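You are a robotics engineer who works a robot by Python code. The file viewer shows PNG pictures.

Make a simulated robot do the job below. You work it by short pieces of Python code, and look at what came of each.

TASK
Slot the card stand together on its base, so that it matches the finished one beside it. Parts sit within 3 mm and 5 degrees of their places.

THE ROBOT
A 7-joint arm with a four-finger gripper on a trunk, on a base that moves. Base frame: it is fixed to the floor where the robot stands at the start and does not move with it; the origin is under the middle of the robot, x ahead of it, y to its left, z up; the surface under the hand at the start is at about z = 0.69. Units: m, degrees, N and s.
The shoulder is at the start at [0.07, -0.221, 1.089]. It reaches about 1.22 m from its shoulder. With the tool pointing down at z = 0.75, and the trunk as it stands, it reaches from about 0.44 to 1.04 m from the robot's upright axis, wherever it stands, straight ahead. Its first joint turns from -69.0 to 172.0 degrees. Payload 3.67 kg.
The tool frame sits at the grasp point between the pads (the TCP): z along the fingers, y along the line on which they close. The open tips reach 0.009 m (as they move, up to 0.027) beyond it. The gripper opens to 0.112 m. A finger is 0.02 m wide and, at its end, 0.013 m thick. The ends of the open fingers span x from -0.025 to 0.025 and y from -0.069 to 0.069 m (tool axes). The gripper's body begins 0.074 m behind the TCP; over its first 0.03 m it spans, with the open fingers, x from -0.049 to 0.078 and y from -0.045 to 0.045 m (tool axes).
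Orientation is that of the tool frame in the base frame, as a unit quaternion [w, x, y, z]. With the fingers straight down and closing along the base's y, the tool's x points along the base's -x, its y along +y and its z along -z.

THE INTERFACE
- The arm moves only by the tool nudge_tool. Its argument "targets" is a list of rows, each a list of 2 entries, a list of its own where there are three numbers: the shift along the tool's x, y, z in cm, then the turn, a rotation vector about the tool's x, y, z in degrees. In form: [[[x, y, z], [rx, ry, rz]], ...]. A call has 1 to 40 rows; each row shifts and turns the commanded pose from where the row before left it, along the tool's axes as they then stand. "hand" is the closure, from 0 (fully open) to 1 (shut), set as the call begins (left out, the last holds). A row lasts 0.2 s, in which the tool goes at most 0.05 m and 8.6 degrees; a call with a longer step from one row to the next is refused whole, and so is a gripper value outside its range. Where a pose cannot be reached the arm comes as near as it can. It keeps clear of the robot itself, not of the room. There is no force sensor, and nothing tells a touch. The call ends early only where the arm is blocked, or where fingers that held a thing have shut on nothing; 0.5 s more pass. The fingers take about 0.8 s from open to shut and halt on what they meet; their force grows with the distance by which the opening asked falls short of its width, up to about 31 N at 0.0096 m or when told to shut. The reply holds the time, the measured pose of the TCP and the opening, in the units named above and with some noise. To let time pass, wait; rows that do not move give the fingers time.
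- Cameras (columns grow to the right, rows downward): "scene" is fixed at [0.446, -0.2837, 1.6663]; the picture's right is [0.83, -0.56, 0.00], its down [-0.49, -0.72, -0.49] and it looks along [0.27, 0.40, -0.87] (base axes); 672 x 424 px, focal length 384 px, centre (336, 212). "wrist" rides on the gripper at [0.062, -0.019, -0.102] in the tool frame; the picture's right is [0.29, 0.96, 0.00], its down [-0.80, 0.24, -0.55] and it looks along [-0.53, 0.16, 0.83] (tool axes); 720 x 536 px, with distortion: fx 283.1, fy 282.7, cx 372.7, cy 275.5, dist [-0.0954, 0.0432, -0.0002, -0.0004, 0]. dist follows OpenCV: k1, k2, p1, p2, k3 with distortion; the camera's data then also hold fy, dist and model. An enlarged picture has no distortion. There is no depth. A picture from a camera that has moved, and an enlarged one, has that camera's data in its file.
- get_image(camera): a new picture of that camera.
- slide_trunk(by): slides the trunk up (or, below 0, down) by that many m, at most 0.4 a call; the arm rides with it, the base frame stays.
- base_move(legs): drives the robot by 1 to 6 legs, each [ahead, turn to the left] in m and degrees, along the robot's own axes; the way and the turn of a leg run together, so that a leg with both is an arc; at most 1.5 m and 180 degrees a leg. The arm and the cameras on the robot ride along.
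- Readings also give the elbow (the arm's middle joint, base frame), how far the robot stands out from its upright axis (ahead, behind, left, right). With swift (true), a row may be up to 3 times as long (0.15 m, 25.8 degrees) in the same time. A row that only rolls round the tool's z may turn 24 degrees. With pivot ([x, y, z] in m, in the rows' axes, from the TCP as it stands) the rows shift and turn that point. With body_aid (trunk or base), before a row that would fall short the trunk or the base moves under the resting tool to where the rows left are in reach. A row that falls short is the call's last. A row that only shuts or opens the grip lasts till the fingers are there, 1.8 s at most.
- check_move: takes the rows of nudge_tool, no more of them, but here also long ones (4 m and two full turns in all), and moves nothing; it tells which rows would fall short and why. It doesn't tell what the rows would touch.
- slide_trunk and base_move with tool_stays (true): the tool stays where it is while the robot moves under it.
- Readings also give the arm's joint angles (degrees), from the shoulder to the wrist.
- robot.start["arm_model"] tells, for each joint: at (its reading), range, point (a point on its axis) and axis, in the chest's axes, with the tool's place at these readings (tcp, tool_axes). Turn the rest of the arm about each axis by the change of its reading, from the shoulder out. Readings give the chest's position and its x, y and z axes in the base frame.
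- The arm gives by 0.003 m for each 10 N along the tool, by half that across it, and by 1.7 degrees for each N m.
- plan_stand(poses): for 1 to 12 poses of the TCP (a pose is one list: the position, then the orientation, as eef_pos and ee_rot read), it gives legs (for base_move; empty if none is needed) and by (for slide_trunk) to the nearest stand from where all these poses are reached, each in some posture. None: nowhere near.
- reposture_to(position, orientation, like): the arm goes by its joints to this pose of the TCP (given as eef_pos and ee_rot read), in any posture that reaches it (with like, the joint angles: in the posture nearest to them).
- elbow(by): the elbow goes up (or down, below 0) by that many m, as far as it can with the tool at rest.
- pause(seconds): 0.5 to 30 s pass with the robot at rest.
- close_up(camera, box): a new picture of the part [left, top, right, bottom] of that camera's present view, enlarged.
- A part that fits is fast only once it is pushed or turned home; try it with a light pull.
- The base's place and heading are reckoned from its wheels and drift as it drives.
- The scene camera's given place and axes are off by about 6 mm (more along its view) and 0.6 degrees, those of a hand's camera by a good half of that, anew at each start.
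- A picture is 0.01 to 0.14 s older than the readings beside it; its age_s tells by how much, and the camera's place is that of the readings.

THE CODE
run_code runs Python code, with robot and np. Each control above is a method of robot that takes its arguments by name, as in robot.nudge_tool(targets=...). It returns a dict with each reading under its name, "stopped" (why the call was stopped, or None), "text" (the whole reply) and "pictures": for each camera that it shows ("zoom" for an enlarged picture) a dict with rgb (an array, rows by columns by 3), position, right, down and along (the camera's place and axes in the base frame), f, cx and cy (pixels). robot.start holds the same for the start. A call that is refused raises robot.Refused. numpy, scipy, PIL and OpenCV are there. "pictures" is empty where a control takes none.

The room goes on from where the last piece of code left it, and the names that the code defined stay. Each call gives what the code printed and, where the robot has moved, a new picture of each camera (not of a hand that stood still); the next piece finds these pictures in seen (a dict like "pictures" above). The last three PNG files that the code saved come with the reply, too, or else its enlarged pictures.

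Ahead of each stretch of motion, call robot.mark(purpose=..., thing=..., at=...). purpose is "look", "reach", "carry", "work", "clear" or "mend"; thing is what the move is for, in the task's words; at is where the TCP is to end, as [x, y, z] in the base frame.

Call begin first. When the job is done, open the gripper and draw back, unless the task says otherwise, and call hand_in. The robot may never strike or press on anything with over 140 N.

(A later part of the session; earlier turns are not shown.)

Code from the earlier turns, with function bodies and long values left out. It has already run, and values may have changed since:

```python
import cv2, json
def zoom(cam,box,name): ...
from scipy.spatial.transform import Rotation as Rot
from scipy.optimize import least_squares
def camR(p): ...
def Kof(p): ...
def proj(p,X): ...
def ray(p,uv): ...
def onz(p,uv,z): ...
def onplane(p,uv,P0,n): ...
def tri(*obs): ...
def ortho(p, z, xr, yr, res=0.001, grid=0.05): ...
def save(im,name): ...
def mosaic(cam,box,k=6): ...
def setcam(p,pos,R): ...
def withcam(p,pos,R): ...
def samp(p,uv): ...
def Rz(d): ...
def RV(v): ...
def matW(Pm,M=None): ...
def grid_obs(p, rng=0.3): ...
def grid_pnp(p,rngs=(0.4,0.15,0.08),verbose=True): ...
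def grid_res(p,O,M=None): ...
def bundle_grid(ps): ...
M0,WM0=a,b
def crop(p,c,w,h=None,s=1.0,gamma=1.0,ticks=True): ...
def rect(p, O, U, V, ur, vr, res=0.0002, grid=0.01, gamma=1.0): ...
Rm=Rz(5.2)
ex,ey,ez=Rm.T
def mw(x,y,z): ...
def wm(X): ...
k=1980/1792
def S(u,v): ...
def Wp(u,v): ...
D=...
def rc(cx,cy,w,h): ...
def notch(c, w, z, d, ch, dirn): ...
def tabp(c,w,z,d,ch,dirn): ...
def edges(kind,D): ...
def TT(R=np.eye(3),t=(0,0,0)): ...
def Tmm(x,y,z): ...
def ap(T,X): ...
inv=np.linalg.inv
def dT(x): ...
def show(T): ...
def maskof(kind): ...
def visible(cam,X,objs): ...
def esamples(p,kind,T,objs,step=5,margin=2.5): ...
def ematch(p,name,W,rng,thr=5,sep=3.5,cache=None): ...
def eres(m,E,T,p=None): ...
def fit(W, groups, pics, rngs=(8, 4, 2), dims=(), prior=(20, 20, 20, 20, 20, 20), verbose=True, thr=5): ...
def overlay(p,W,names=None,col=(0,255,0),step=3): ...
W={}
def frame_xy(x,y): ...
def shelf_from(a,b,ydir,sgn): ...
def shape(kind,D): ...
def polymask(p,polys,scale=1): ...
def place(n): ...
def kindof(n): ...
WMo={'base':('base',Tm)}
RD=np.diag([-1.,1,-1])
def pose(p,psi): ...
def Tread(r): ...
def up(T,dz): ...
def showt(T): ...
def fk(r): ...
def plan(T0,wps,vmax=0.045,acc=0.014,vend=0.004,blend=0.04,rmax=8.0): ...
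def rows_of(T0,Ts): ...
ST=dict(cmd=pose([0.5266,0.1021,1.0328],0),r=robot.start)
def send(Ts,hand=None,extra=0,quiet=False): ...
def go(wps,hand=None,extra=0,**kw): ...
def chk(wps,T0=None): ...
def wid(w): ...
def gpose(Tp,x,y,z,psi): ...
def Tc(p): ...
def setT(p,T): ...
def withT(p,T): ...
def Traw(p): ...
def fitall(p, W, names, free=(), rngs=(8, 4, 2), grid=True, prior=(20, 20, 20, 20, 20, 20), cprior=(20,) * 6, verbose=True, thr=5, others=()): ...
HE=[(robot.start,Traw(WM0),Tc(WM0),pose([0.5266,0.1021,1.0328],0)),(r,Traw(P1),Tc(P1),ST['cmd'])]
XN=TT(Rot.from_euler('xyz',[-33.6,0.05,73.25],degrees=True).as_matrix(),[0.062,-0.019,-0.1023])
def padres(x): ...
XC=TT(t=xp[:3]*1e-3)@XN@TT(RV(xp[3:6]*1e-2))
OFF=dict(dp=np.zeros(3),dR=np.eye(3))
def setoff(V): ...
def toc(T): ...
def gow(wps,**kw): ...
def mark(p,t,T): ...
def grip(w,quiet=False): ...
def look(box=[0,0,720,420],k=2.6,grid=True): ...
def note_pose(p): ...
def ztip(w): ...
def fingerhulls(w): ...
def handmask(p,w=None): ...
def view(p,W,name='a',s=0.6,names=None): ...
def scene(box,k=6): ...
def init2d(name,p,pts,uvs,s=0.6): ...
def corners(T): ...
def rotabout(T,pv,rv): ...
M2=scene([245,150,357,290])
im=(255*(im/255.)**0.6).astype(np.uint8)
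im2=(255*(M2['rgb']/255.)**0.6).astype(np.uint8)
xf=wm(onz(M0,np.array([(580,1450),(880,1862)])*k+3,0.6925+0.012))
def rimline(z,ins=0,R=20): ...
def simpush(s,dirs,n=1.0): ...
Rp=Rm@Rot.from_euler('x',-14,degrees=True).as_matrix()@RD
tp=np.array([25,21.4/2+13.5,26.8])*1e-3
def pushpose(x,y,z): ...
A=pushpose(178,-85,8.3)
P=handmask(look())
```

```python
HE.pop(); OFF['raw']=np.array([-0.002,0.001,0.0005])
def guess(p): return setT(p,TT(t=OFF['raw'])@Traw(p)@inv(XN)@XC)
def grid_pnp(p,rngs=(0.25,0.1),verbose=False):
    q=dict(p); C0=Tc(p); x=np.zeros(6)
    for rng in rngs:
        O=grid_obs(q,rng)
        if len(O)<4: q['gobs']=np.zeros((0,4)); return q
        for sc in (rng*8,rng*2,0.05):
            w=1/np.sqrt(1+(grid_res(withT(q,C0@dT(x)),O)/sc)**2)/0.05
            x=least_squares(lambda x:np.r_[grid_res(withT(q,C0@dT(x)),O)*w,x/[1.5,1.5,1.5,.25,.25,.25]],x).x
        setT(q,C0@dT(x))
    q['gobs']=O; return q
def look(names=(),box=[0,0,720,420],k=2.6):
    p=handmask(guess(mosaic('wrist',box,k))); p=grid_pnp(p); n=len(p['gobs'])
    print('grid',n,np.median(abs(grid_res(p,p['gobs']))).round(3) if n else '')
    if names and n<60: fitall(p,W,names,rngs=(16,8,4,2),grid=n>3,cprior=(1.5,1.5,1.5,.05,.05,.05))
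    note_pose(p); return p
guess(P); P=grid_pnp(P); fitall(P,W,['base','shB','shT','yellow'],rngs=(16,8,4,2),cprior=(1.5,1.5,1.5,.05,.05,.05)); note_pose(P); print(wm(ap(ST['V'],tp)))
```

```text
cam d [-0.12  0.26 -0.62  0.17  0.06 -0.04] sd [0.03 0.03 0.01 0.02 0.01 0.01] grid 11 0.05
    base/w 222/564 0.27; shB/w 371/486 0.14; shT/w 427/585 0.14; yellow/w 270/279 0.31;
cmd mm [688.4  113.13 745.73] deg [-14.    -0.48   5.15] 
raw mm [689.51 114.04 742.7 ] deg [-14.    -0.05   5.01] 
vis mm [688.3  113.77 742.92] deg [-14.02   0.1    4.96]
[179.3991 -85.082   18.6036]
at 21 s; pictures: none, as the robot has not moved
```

```python
setoff(ST['V'])
E_=pushpose(137,-39,4.5)
mark('work','base, pushed off the shelf',E_)
gow([pushpose(179,-85.5,8.6),pushpose(153,-58,8.6),pushpose(148,-52,4.8),E_],vmax=0.009,acc=0.003,vend=0.003,blend=0.002)
P=look(['shB','shT','yellow'])
print(wm(ap(ST['V'],tp)))
view(P,W)
```

```text
t 23.0 rows 10 stopped None grip 0.0212 | cmd mm [642.   155.28 731.66] deg [-13.98  -0.58   5.39] | read mm [644.5 156.4 730.5] deg [-14.04  -0.02   5.43] | j [117.0, -10.2, 42.0, 95.4, -60.3, -54.4, 75.1] chest z 1.089
grid 46 0.011
cam d [ 0.07 -0.02  0.04 -0.02 -0.03 -0.01] sd [0.04 0.05 0.03 0.02 0.02 0.01] grid 46 0.018
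    shB/w 432/544 0.28; shT/w 340/491 0.35; yellow/w 204/210 0.41;
cmd mm [642.   155.28 731.66] deg [-13.98  -0.58   5.39] 
raw mm [642.3  157.82 731.57] deg [-13.99   0.07   5.55] 
vis mm [641.02 157.63 732.08] deg [-14.04   0.03   5.52]
[136.164  -37.3781   7.7169]
at 23 s; pictures: scene, wrist, a.png
```

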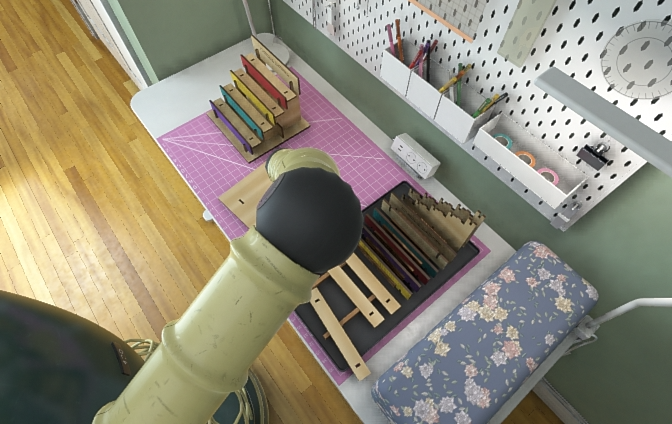

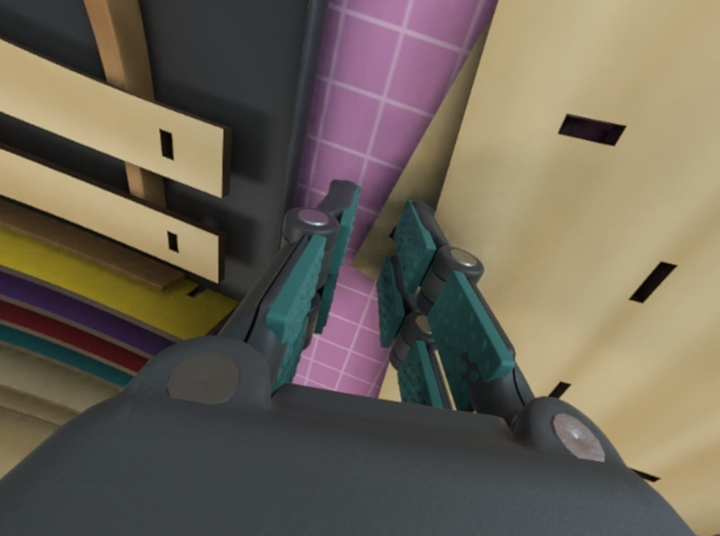

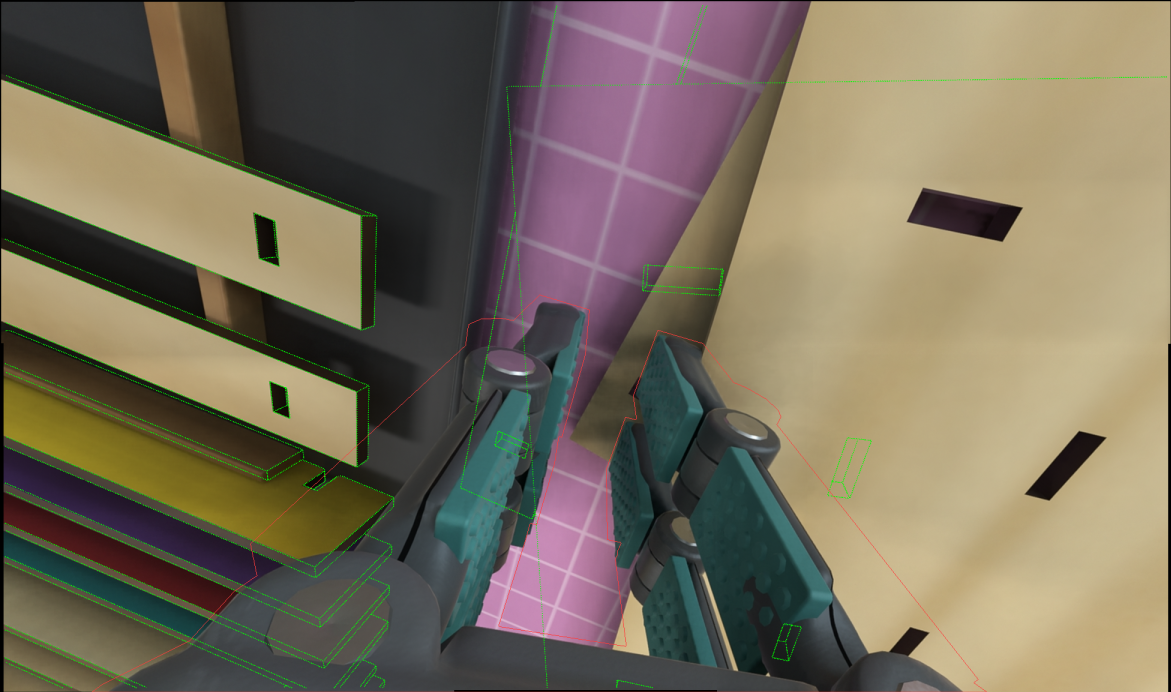

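```python
init2d('base',P,[(75.4,-90.4,0),(20.05,-40.2,0)],[(964,214),(1066,466)])
init2d('shU',P,[(-16.2,-120.7,6),(-6.2,-92,6)],[(570,440),(631,392)])
a_=onz(P,np.array([(570,440),(796,32)])/0.6,0.6985); d_=a_[1]-a_[0]; yw=np.degrees(np.arctan2(d_[1],d_[0]))-90
W['shU']=('shelf',TT(Rz(yw),a_[0]+Rz(yw)@np.array([0.0162,0.1207,-0.006])))
fit(W,['base'],[P],rngs=(16,8,3,2),prior=(3,3,.5,.3,.3,2)); fit(W,['shU'],[P],rngs=(8,3,2),prior=(3,3,.02,.02,.02,2))
print(corners(W['base'][1])); print(wm(ap(W['shU'][1],np.array([(16,120.7,0),(-16,120.7,0),(-16,-120.7,0),(16,-120.7,0)])*1e-3)))
M2=scene([200,140,312,280]); view(M2,W,'b',1)
```

```text
[-22.6758  39.7554  -8.6015] 0.2857234435552982
[-41.468   51.0978  -8.165 ] 1.1271122600047647
base mm [634.47 300.72 704.83] deg [ -0.42  -1.27 -77.88] | d [ 0.38  0.41 -0.2  -0.12 -0.03 -0.43] sd [0.04 0.03 0.09 0.18 0.22 0.05]
    [('base', 'w', 282, 506, 0.07)]
shU mm [545.79 173.58 692.5 ] deg [ 0.   -0.   84.82] | d [-0.21  0.28 -0.    0.   -0.   -0.41] sd [0.03 0.07 0.02 0.02 0.02 0.05]
    [('shU', 'w', 157, 189, 0.06)]
[[282.8765 224.2957  -0.2857]
 [ 23.3811 192.8549   1.6082]
 [ 52.4725 -46.9277   6.9519]
 [311.9679 -15.4869   5.0581]]
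[[-47.968    7.7864   0.0001]
 [-53.733  -23.69     0.0001]
 [183.7171 -67.1801  -0.0004]
 [189.4822 -35.7037  -0.0004]]
at 23 s; pictures: b.png
```

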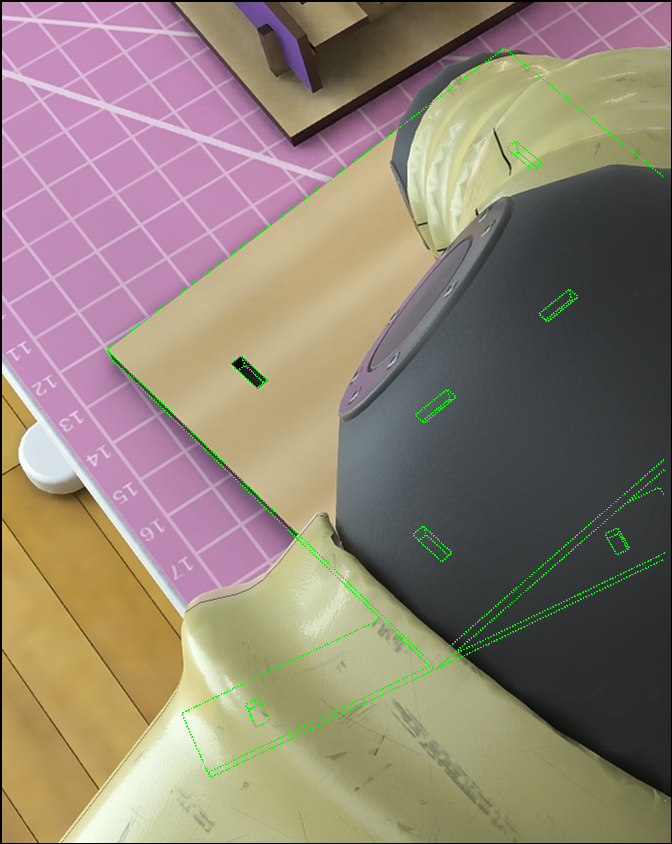

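```python
OFF['dp']=np.array([0.0012,-0.001,0.0025])
GU=gpose(W['shU'][1],0,120.7+5.5,23,-90); print(wm(GU[:3,3]))
mark('mend','shelf under the base',GU)
V=ST['V']
gow([TT(t=-0.003*ey)@up(V,0.035),up(GU,0.05),up(GU,0.02)],blend=0.025,hand=wid(0.044))
P=look(['shA','shB'])
fit(W,['shU'],[P],rngs=(12,4,2),prior=(3,3,.02,.02,.02,2))
fit(W,['base'],[P],rngs=(12,4,2),prior=(3,3,.2,.1,.1,2))
view(P,W)
```

```text
[-56.2605  -6.9609  23.0001]
t 25.4 rows 10 stopped None grip 0.0444 | cmd mm [421.3  183.97 738.  ] deg [ 0.12 -0.57 -4.99] | read mm [423.7 185.6 739.1] deg [ 0.01 -0.11 -5.16] | j [126.5, -14.2, 47.6, 121.4, -72.9, -31.3, 116.4] chest z 1.0889
grid 100 0.011
cmd mm [421.3  183.97 738.  ] deg [ 0.12 -0.57 -4.99] 
raw mm [423.33 186.22 738.32] deg [-0.01 -0.11 -5.07] 
vis mm [420.26 186.51 739.43] deg [-0.05 -0.06 -5.12]
shU mm [546.58 174.44 692.5 ] deg [ 0.   -0.   85.05] | d [ 0.93 -0.72  0.    0.   -0.    0.4 ] sd [0.42 0.07 0.02 0.02 0.02 0.46]
    [('shU', 'w', 41, 342, 0.31)]
base mm [635.94 300.6  704.84] deg [ -0.42  -1.27 -77.94] | d [ 0.43  1.42  0.01 -0.    0.   -0.1 ] sd [0.3  0.23 0.17 0.09 0.1  0.15]
    [('base', 'w', 112, 203, 0.28)]
at 25 s; pictures: scene, wrist, a.png
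```

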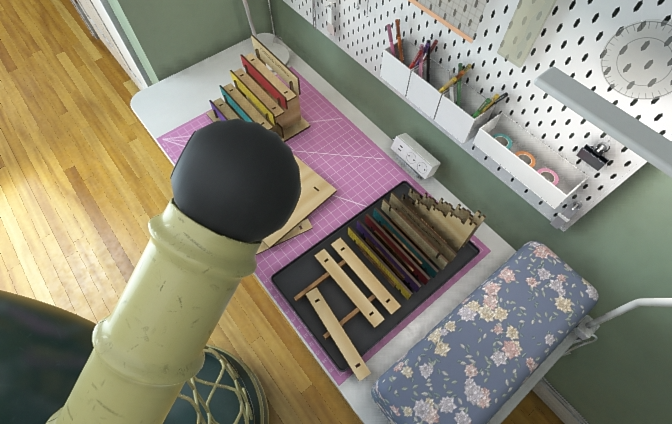

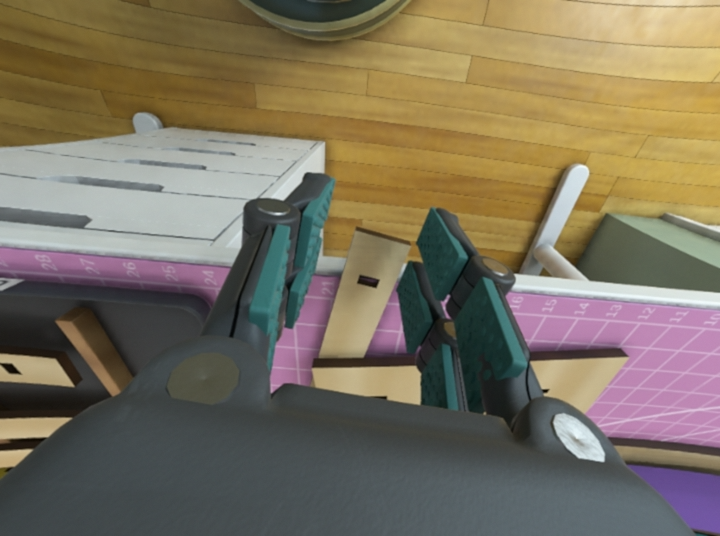

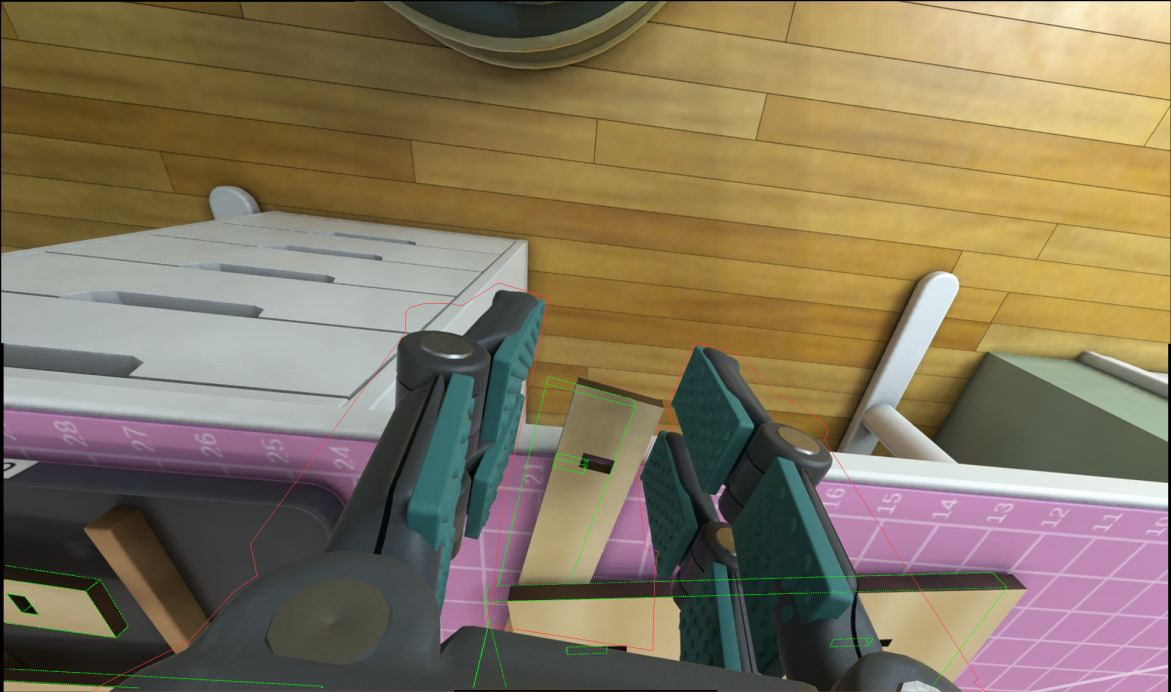

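```python
init2d('base',P,[(-120.8,-130.7,0),(120.8,-130.7,0)],[(1026,589),(508,601)])
init2d('shU',P,[(-16.2,120.7,6),(16.2,120.7,6),(0,90.4,6)],[(577,384),(664,407),(598,463)])
fit(W,['base'],[P],rngs=(10,4,2),prior=(3,3,.2,.1,.1,2));fit(W,['shU'],[P],rngs=(12,4,2),prior=(3,3,.02,.02,.02,2))
print(corners(W['base'][1])); print(wm(ap(W['shU'][1],np.array([(16,120.7,0),(-16,120.7,0),(-16,-120.7,0),(16,-120.7,0)])*1e-3)))
print('desk edge',wm(onz(P,np.array([(535,424),(900,459)])/0.6,0.6905)),'mat edge',wm(onz(P,np.array([(535,452),(900,487)])/0.6,0.6925)))
M2=scene([200,30,312,130]); W_=dict(WMo); fit(W_,[list(W_)],[M2],rngs=(4,2),prior=(3,3,.02,.02,.02,2),verbose=False); print(show(inv(WMo['base'][1])@W_['base'][1]))
save(crop(P,[1100,760],900,360,1.6,1.8)['rgb'],'a')
```

```text
[-1.0874  9.2558 -0.5214] 1.9619174267177186
[-2.0204 10.6967  0.12  ] 1.0849819715010653
base mm [634.45 310.04 704.81] deg [ -0.39  -1.26 -78.35] | d [-0.26 -0.36 -0.03  0.05  0.02  0.19] sd [0.12 0.13 0.12 0.08 0.09 0.12]
    [('base', 'w', 183, 226, 0.11)]
shU mm [544.67 183.52 692.5 ] deg [-0.   -0.   84.44] | d [-1.6  -0.24 -0.   -0.   -0.   -1.27] sd [0.1  0.03 0.02 0.02 0.02 0.11]
    [('shU', 'w', 187, 353, 0.1)]
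[[284.823  232.6234  -0.2368]
 [ 25.0768 203.3208   1.5552]
 [ 52.19   -36.6945   6.855 ]
 [311.9363  -7.3919   5.0629]]
[[-47.9323  18.5567  -0.0008]
 [-53.906  -12.8808  -0.0009]
 [183.2503 -57.9453  -0.0002]
 [189.2241 -26.5079  -0.0001]]
desk edge [[-31.6807 -27.8155  -2.    ]
 [-31.0692 120.3206  -2.    ]] mat edge [[-20.0362 -27.3082   0.    ]
 [-18.6659 125.3659   0.    ]]
mm [-0.01  0.18  0.  ] deg [-0.   -0.    0.05]
at 25 s; pictures: a.png
```

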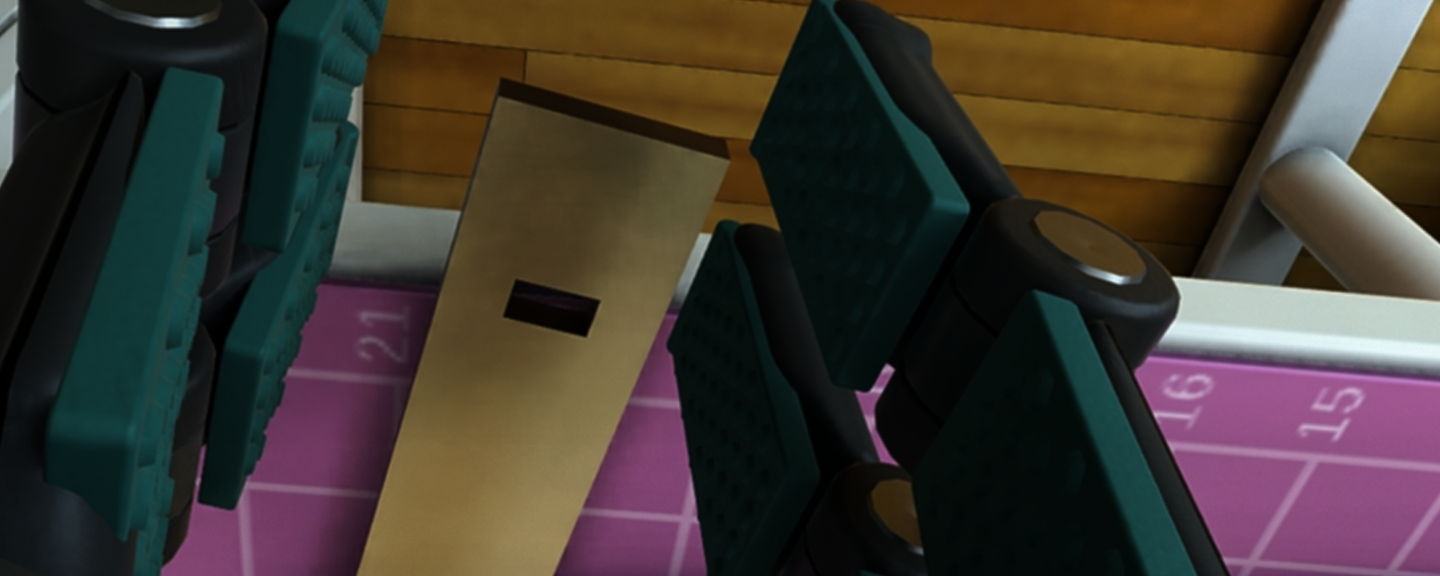

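```python
setoff(ST['V'])
TU=W['shU'][1]
GU=gpose(TU,0,120.7+6.5,24,-90)
gow([up(GU,0.012),GU],acc=0.004,vend=0.002,blend=0.006)
grip(0.0)
P=look(); fit(W,['shU'],[P],rngs=(12,4,2),prior=(3,3,.2,.2,.2,2)); TU=W['shU'][1]
HU=inv(ST['V'])@TU; print(show(HU)); setoff(ST['V'])
```

```text
t 26.8 rows 5 stopped None grip 0.0444 | cmd mm [419.11 193.3  715.07] deg [ 0.17 -0.51 -5.43] | read mm [419.4 193.9 716.1] deg [-0.11 -0.01 -5.16] | j [120.3, -12.5, 49.3, 120.1, -80.1, -36.4, 121.2] chest z 1.0886
t 27.6 rows 1 stopped None grip 0.0321 | cmd mm [419.11 193.3  715.07] deg [ 0.17 -0.51 -5.43] | read mm [419.6 193.8 716.2] deg [ 0.01 -0.11 -5.5 ] | j [120.4, -12.6, 49.2, 120.1, -80.0, -36.2, 121.6] chest z 1.0886
grid 58 0.013
cmd mm [419.11 193.3  715.07] deg [ 0.17 -0.51 -5.43] 
raw mm [419.67 193.97 717.48] deg [-0.12 -0.02 -5.57] 
vis mm [416.97 194.48 716.92] deg [-0.11 -0.07 -5.53]
shU mm [544.92 182.95 692.51] deg [-0.04  0.01 85.  ] | d [-0.54 -0.3   0.01 -0.07  0.03  0.98] sd [0.06 0.12 0.12 0.17 0.19 0.1 ]
    [('shU', 'w', 238, 255, 0.07)]
mm [-128.43    0.9    24.56] deg [-179.97    0.09   89.47]
at 28 s; pictures: scene, wrist, 203_zoom.png, 204_zoom.png, 205_zoom.png
```

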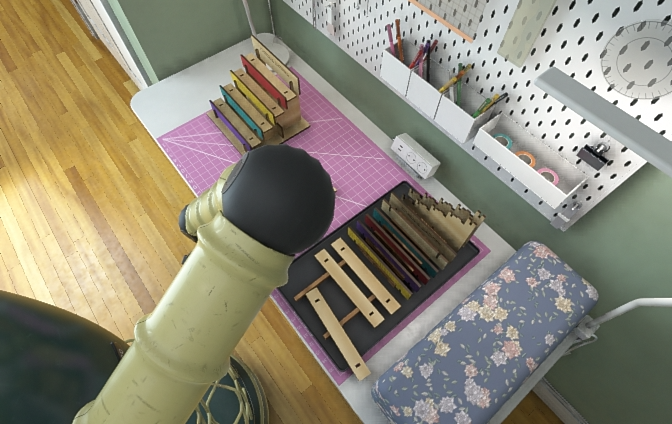

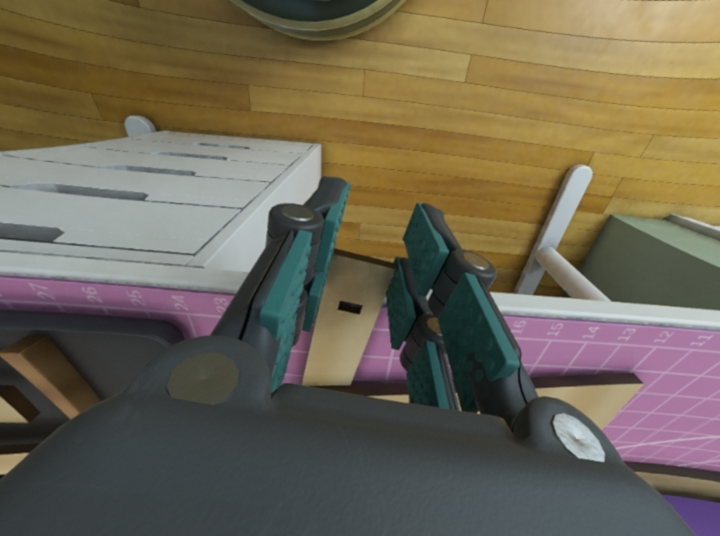

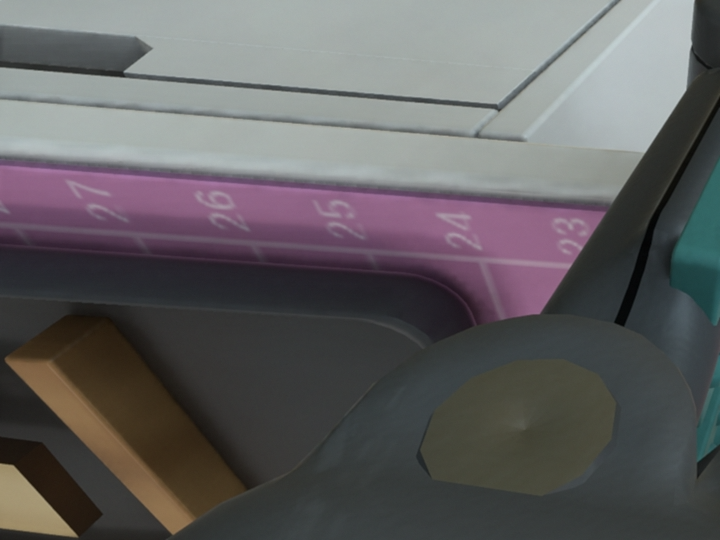

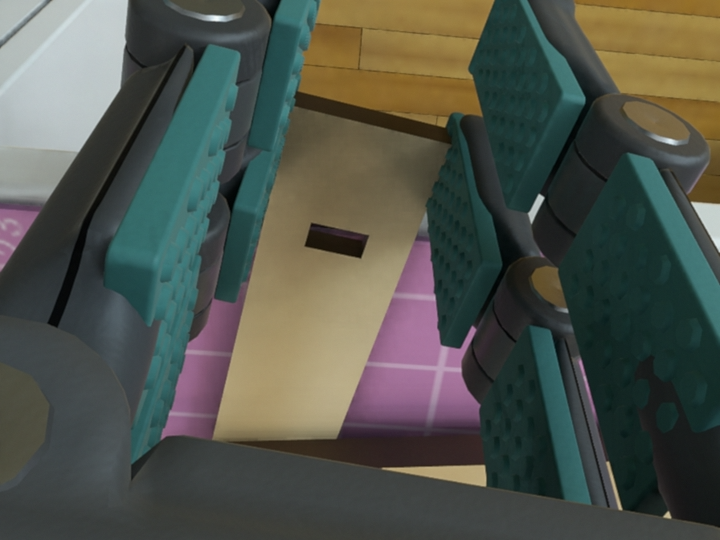

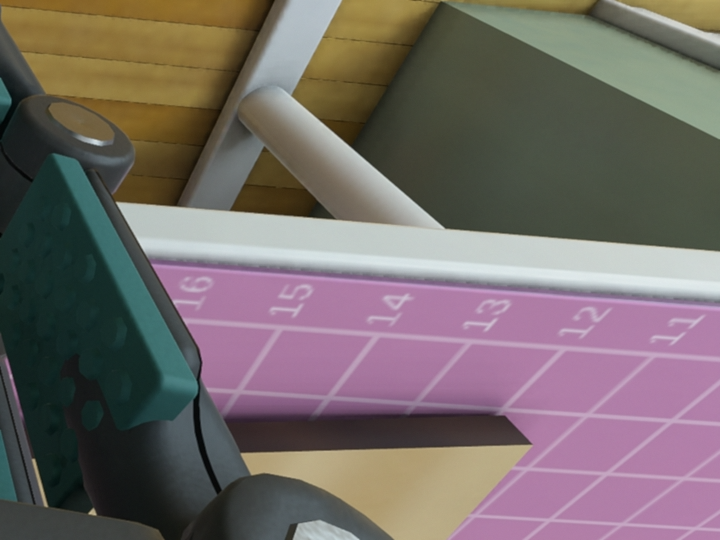

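```python
Lp=np.array([0.01616,0.019,0]); print(wm(ap(TU,Lp)))
def shp(x,y,z,yaw,roll):
    R=Rz(95.2+yaw)@Rot.from_euler('y',roll,degrees=True).as_matrix(); return TT(R,mw(x,y,z)-R@Lp)@inv(HU)
wps=[shp(54,-19,0.3,-3,0),shp(53,-28,0.6,-1,25),shp(45,-68,0.6,0,25)]
chk([toc(T) for T in wps])
mark('work','shelf, tilted and drawn from under the base',wps[-1])
gow(wps,vmax=0.02,acc=0.005,vend=0.003,blend=0.004,rmax=10)
P=look(['shA','shB']); W['shU']=('shelf',ST['V']@HU); view(P,W)
```

```text
[52.0188 -1.0101 -0.0069]
every row is in reach
t 30.6 rows 13 stopped None grip 0.0321 | cmd mm [419.98 118.28 720.14] deg [-24.9   -0.74   4.83] | read mm [421.4 117.2 720.9] deg [-24.73   0.11   4.79] | j [113.8, -10.7, 52.4, 118.4, -74.6, -66.1, 107.7] chest z 1.0874
grid 8 0.007
cam d [-0.15  0.04 -0.31  0.07  0.06 -0.03] sd [0.08 0.09 0.14 0.03 0.04 0.02] grid 8 0.013
    shA/w 351/412 0.15; shB/w 157/187 0.78;
cmd mm [419.98 118.28 720.14] deg [-24.9   -0.74   4.83] 
raw mm [422.47 119.04 721.36] deg [-24.77  -0.01   4.86] 
vis mm [418.35 118.41 721.5 ] deg [-24.74   0.02   4.79]
at 31 s; pictures: scene, wrist, a.png
```

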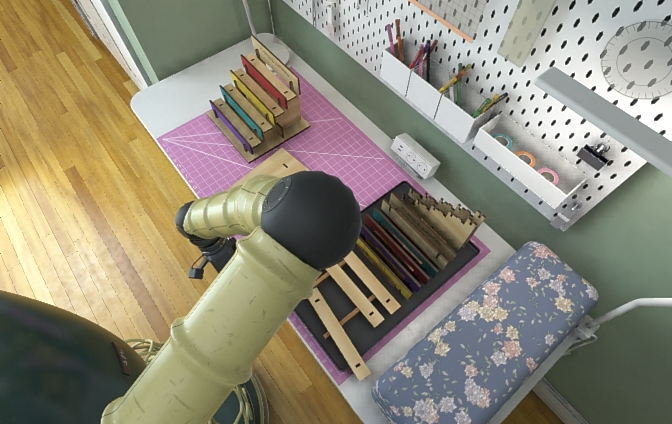

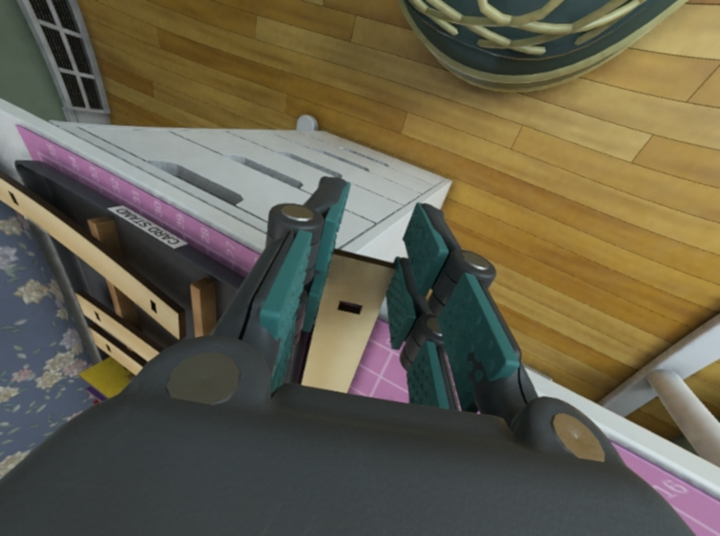

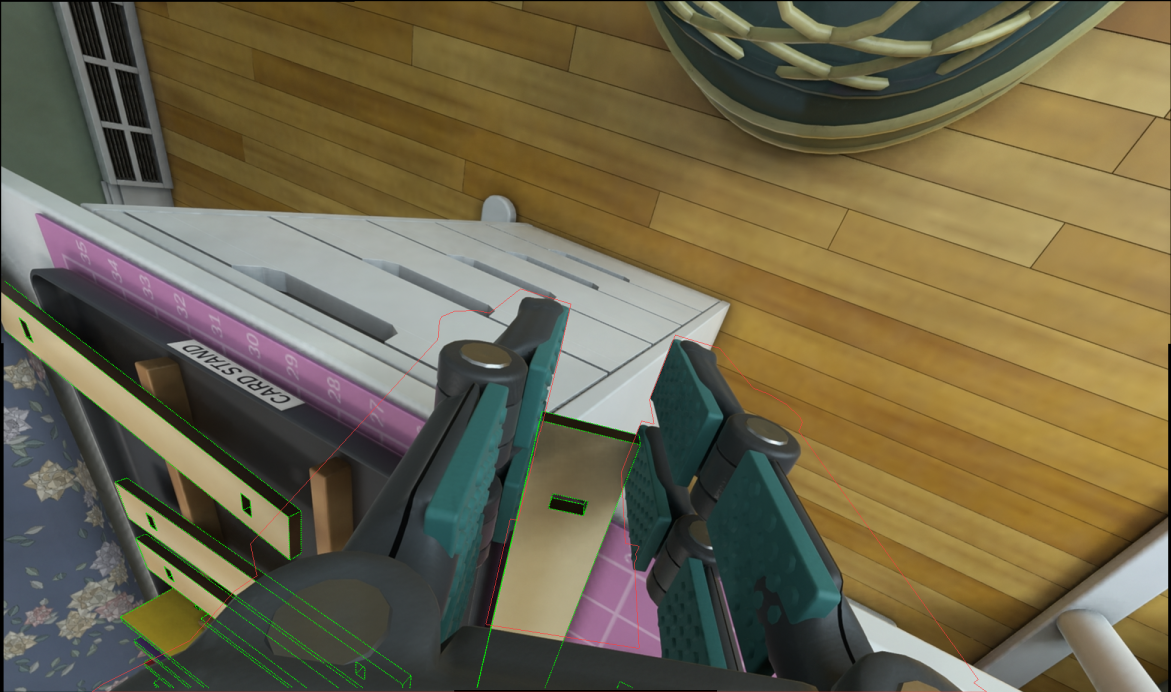

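```python
M2=scene([225,135,337,205]); view(M2,W,'a',2)
```

```text
at 31 s; pictures: a.png
```

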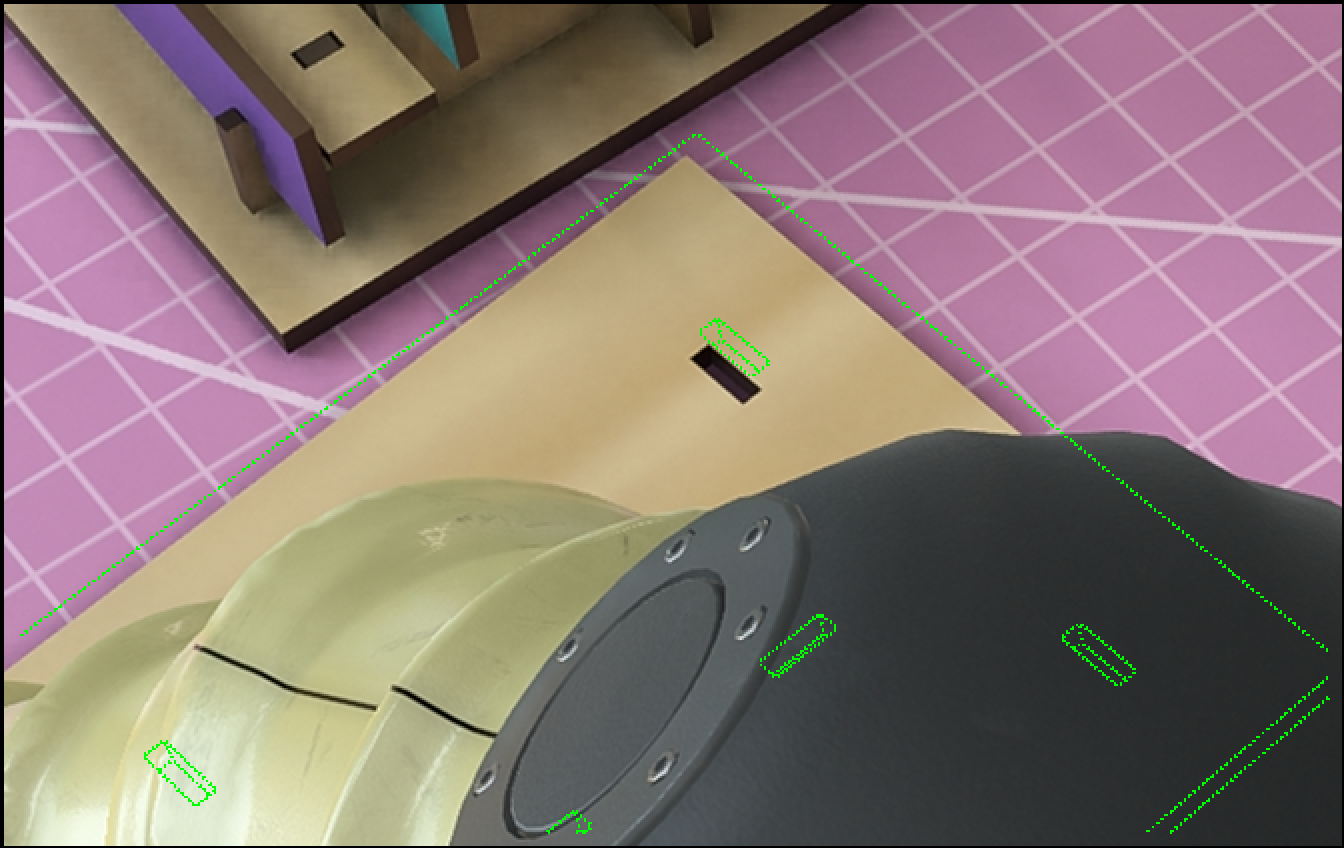

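```python
setoff(ST['V']); OFF['dp']=np.array([0.0005,-0.001,-0.0003])
V=ST['V']
Tp=TT(Rz(185.2),mw(425,75,0))
G=rotabout(up(Tp,0.0048)@inv(HU),mw(425,-45,4.8),-0.9*ex)
print(showt(G),wm(ap(G@HU,[[0,0.12,0],[0,-0.12,0]])))
mark('carry','shelf, to the free mat',G)
gow([up(V,0.05),up(G,0.05),up(G,0.006)],blend=0.03,rmax=7)
P=look(['sign','side1','brace']); W['shU']=('shelf',ST['V']@HU)
fit(W,['shU'],[P],rngs=(12,4,2),prior=(3,3,3,3,1,2)); print(wm(ap(W['shU'][1],[[0,0.12,0],[0,-0.12,0]])))
view(P,W)
```

```text
mm [903.24 182.65 721.92] deg [-0.1   0.87 94.67] [[425.     -45.       4.8   ]
 [425.     194.9704   1.0302]]
t 34.7 rows 19 stopped None grip 0.0321 | cmd mm [903.74 181.65 727.62] deg [-0.86  1.02 94.7 ] | read mm [906.3 179.4 723.6] deg [-0.21  0.9  94.46] | j [91.4, -4.4, 64.3, 49.4, -72.3, -72.1, -43.8] chest z 1.0885
grid 91 0.014
cmd mm [903.74 181.65 727.62] deg [-0.86  1.02 94.7 ] 
raw mm [904.55 182.16 724.23] deg [-0.24  0.83 94.49] 
vis mm [905.   181.5  723.98] deg [-0.24  0.88 94.51]
shU mm [894.46 309.37 697.82] deg [   0.55    0.22 -175.15] | d [-0.36 -0.26  0.39 -0.63  0.14 -0.34] sd [0.06 0.19 0.21 0.38 0.44 0.11]
    [('shU', 'w', 243, 260, 0.06)]
[[426.6813 -46.0553   6.4807]
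 [428.1492 193.929    4.1563]]
at 35 s; pictures: scene, wrist, a.png
```

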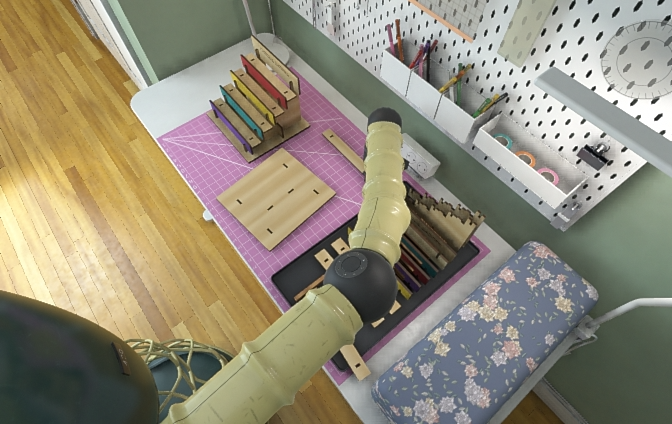

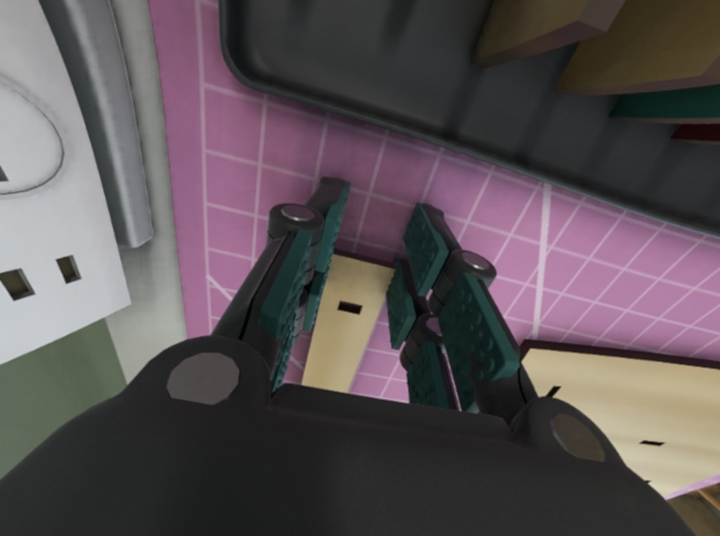

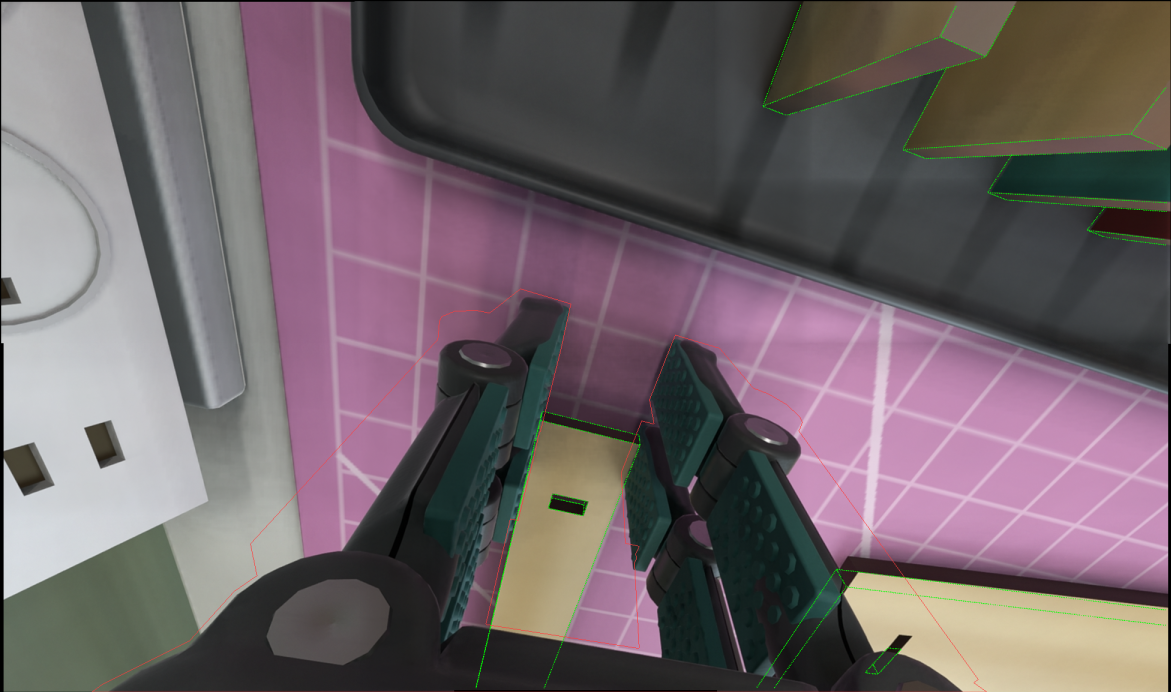

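```python
M3=scene([205,135,345,260])
W['base']=('base',TT(Rz(-78.5),[0.632,0.304,0.7015]))
init2d('base',M3,[(-120.8,130.7,0),(-120.8,-130.7,0),(120.8,-130.7,0),(120.8,130.7,0)],(np.array([(282.3,148),(216.5,196.5),(270.5,249.5),(335.5,192.5)])-[336,212])*6+[M3['cx'],M3['cy']],1)
fit(W,['base'],[M3],rngs=(12,4),prior=(3,3,.05,.05,.05,2)); fit(W,['base'],[M3,P],rngs=(3,2),prior=(3,3,1,1,1,2)); print(corners(W['base'][1]))
setoff(ST['V']); V=up(ST['V'],-0.0025)
gow([V]); grip(0.040)
W['shU']=('shelf',TT(Rz(184.85),[0.8945,0.3094,0.6925]))
GB=TT(Rm,mw(375.5,-256.6,0))@pose([0,0,0.039+0.0256],90)
mark('reach','brace',GB)
Ts=plan(ST['cmd'],[toc(T) for T in [up(V,0.085),up(GB,0.06),up(GB,0.033)]],blend=0.03)
send(Ts[:3],quiet=True) if False else None
r=send(Ts)
P=look(['sign','side1','brace','teal','red','side2'])
view(P,W)
```

```text
[-0.8461  2.225   0.352 ] 6.944803551305995
base mm [629.13 304.49 701.5 ] deg [  0.01  -0.01 -78.1 ] | d [ 1.28 -2.34 -0.    0.02 -0.02  0.08] sd [0.04 0.04 0.05 0.04 0.04 0.04]
    [('base', 's', 547, 836, 0.09)]
base mm [629.1  304.46 701.54] deg [  0.03  -0.03 -78.11] | d [ 0.02 -0.03  0.04  0.04 -0.03 -0.02] sd [0.08 0.06 0.13 0.08 0.04 0.05]
    [('base', 's', 547, 836, 0.09), ('base', 'w', 179, 179, 0.22)]
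[[278.4593 228.2942   0.0529]
 [ 18.8376 197.8562  -0.0997]
 [ 46.97   -42.1003   0.0324]
 [306.5918 -11.6622   0.185 ]]
t 35.1 rows 1 stopped None grip 0.0321 | cmd mm [903.74 181.65 725.12] deg [-0.86  1.02 94.7 ] | read mm [905.3 180.8 720.9] deg [-0.21  0.9  94.46] | j [91.2, -4.5, 64.1, 49.3, -72.2, -72.0, -43.8] chest z 1.0884
t 35.7 rows 1 stopped None grip 0.0394 | cmd mm [903.74 181.65 725.12] deg [-0.86  1.02 94.7 ] | read mm [904.9 181.1 720.7] deg [-0.13  0.82 94.46] | j [91.2, -4.5, 64.1, 49.3, -72.2, -71.9, -43.8] chest z 1.0884
t 38.5 rows 10 stopped None grip 0.0394 | cmd mm [871.45 -24.37 793.75] deg [-0.62  0.15 95.4 ] | read mm [875.4 -25.9 789.9] deg [-0.16  0.01 95.43] | j [100.4, 19.5, 63.7, 76.5, -74.5, -70.5, -43.2] chest z 1.0882
grid 13 0.014
cam d [-0.26  0.08 -0.41  0.08  0.02  0.01] sd [0.02 0.01 0.01 0.01 0.01 0.01] grid 13 0.022
    sign/w 184/240 0.64; side1/w 436/882 0.45; brace/w 527/667 0.91; teal/w 346/451 0.55; red/w 349/421 0.58; side2/w 471/723 0.34;
cmd mm [871.45 -24.37 793.75] deg [-0.62  0.15 95.4 ] 
raw mm [873.2  -25.74 790.15] deg [-0.22 -0.11 95.42] 
vis mm [873.52 -26.14 791.84] deg [-0.18  0.01 95.36]
at 39 s; pictures: scene, wrist, a.png
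```

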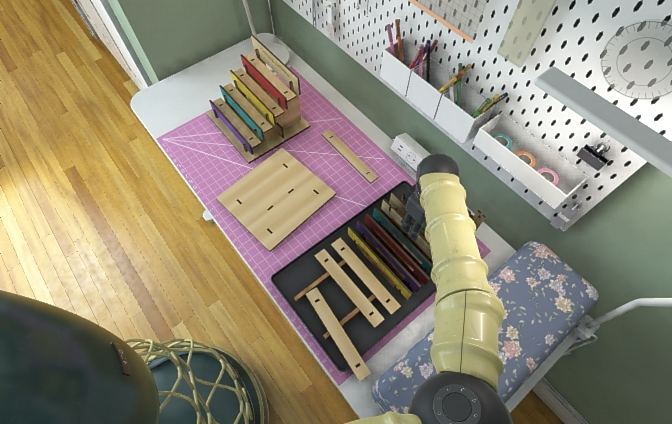

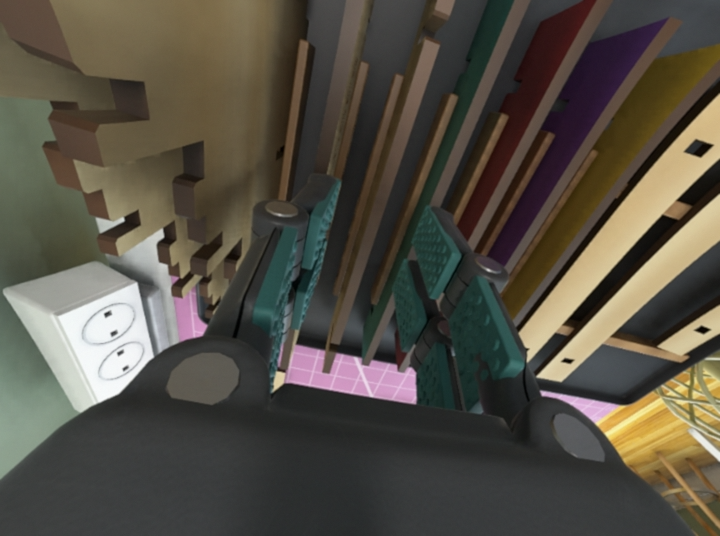

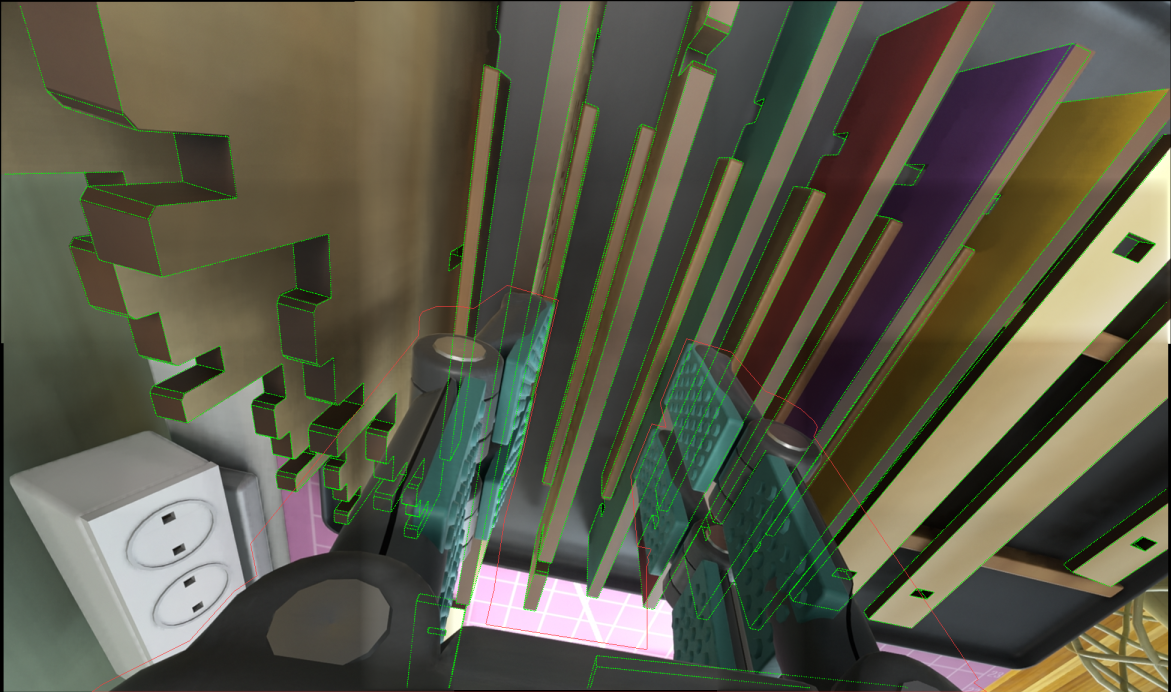

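```python
PR=P
fitall(P,W,['shB','shT'],free=['yellow','purple','red','teal','brace','sign','side1','side2'],rngs=(3,2),prior=(1,1,.5,.3,.5,.3),others=[M0,WM0],verbose=False)
fit(W,['side1','side2','brace'],[M0,WM0,P],rngs=(3,2),dims=['t','sw','sx0','px','pz','z0','nx','tx','tl','th','nd','gx','gz','ch','brh'],prior=(.02,1,.5,.5,.5,.5)); print(D['t']); D['t']=6.0
for n in ['yellow','purple','red','teal','brace','sign','side1','side2']: print(n,wm(W[n][1][:3,3]),show(W[n][1]))
ST['V']=Tc(P)@inv(XC); setoff(ST['V'])
GB=TT(Rm,W['brace'][1][:3,3])@pose([0,0,0.027+0.0256],90)
top=GB.copy(); top[2,3]=ST['V'][2,3]-0.002
Ts=plan(ST['cmd'],[toc(top)],vmax=0.0012)+plan(toc(top),[toc(GB)],acc=0.005,vend=0.002)
send(Ts,hand=wid(0.014))
grip(0)
P=look(['sign','side1','teal','red','side2'])
fit(W,['brace'],[P],rngs=(12,5,2),prior=(2,1,.3,.3,1,1)); H=inv(ST['V'])@W['brace'][1]; print(show(H))
view(P,W)
```

```text
side1 mm [934.66 -18.99 704.99] deg [ -0.05   0.09 -84.78] | d [ 0.    0.02  0.06  0.05  0.   -0.06] sd [0.02 0.07 0.21 0.07 0.07 0.06]
side2 mm [965.64 -16.31 705.  ] deg [ -0.08   0.03 -84.82] | d [-0.01  0.04 -0.02  0.03 -0.04 -0.13] sd [0.02 0.11 0.21 0.12 0.07 0.09]
brace mm [872.71 -24.47 704.74] deg [ 0.01 -0.02  5.21] | d [-0.    0.03 -0.05 -0.    0.02 -0.01] sd [0.02 0.02 0.16 0.05 0.04 0.02]
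{'t': (6.07, 0.01), 'sw': (6.56, 0.01), 'sx0': (-105.78, 0.07), 'px': (48.21, 0.04), 'pz': (34.16, 0.04), 'z0': (34.25, 0.19), 'nx': (-95.71, 0.07), 'tx': (-74.62, 0.06), 'tl': (12.13, 0.03), 'th': (6.02, 0.02), 'nd': (13.05, 0.02), 'gx': (99.14, 0.15), 'gz': (170.98, 0.28), 'ch': (1.22, 0.01), 'brh': (50.63, 0.16)}
6.068112357696918
yellow [ 250.9337 -256.4745    3.1897] mm [748.65 -35.68 695.69] deg [ 0.01 -0.01  5.2 ]
purple [ 282.0063 -256.5089    3.1266] mm [779.59 -32.89 695.63] deg [ 0.07 -0.01  5.19]
red [ 312.861  -256.6537    3.0151] mm [810.33 -30.24 695.52] deg [0.03 0.37 5.18]
teal [ 344.2176 -256.6674    3.1124] mm [841.56 -27.41 695.61] deg [0.02 0.14 5.18]
brace [ 375.5073 -256.5587   12.2426] mm [872.71 -24.47 704.74] deg [ 0.01 -0.02  5.21]
sign [ 406.5992 -256.6272    3.4158] mm [903.68 -21.72 695.92] deg [0.03 0.01 5.24]
side1 [ 437.6897 -256.7155   12.4859] mm [934.66 -18.99 704.99] deg [ -0.05   0.09 -84.78]
side2 [ 468.7923 -256.8528   12.4991] mm [965.64 -16.31 705.  ] deg [ -0.08   0.03 -84.82]
t 40.4 rows 8 stopped None grip 0.0134 | cmd mm [870.72 -22.7  759.2 ] deg [-0.44  0.12 95.24] | read mm [873.  -23.5 755.8] deg [-0.16  0.01 95.43] | j [98.3, 18.9, 63.0, 76.0, -75.8, -68.7, -42.8] chest z 1.0877
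t 41.0 rows 1 stopped None grip 0.006 | cmd mm [870.72 -22.7  759.2 ] deg [-0.44  0.12 95.24] | read mm [872.6 -23.2 755.3] deg [-0.25 -0.07 95.43] | j [98.3, 18.9, 62.9, 76.0, -75.8, -68.6, -42.7] chest z 1.0877
grid 0 
cam d [-1.69 -1.08  1.15  0.11 -0.04  0.12] sd [0.02 0.01 0.01 0.02 0.02 0.01] grid 0 
    sign/w 158/271 0.42; side1/w 598/741 0.28; teal/w 292/398 0.30; red/w 463/470 0.51; side2/w 159/243 0.35;
cmd mm [870.72 -22.7  759.2 ] deg [-0.44  0.12 95.24] 
raw mm [869.36 -22.64 756.36] deg [-0.19 -0.11 95.4 ] 
vis mm [871.43 -22.75 756.42] deg [-0.19 -0.04 95.33]
brace mm [872.17 -24.76 705.26] deg [-0.37 -0.78  5.44] | d [-0.57 -0.24  0.52 -0.66 -1.32  0.4 ] sd [0.05 0.04 0.11 0.17 0.1  0.04]
    [('brace', 'w', 303, 402, 0.19)]
mm [ 2.11 -0.38 51.16] deg [179.59   0.59 -90.11]
at 41 s; pictures: scene, wrist, a.png
```

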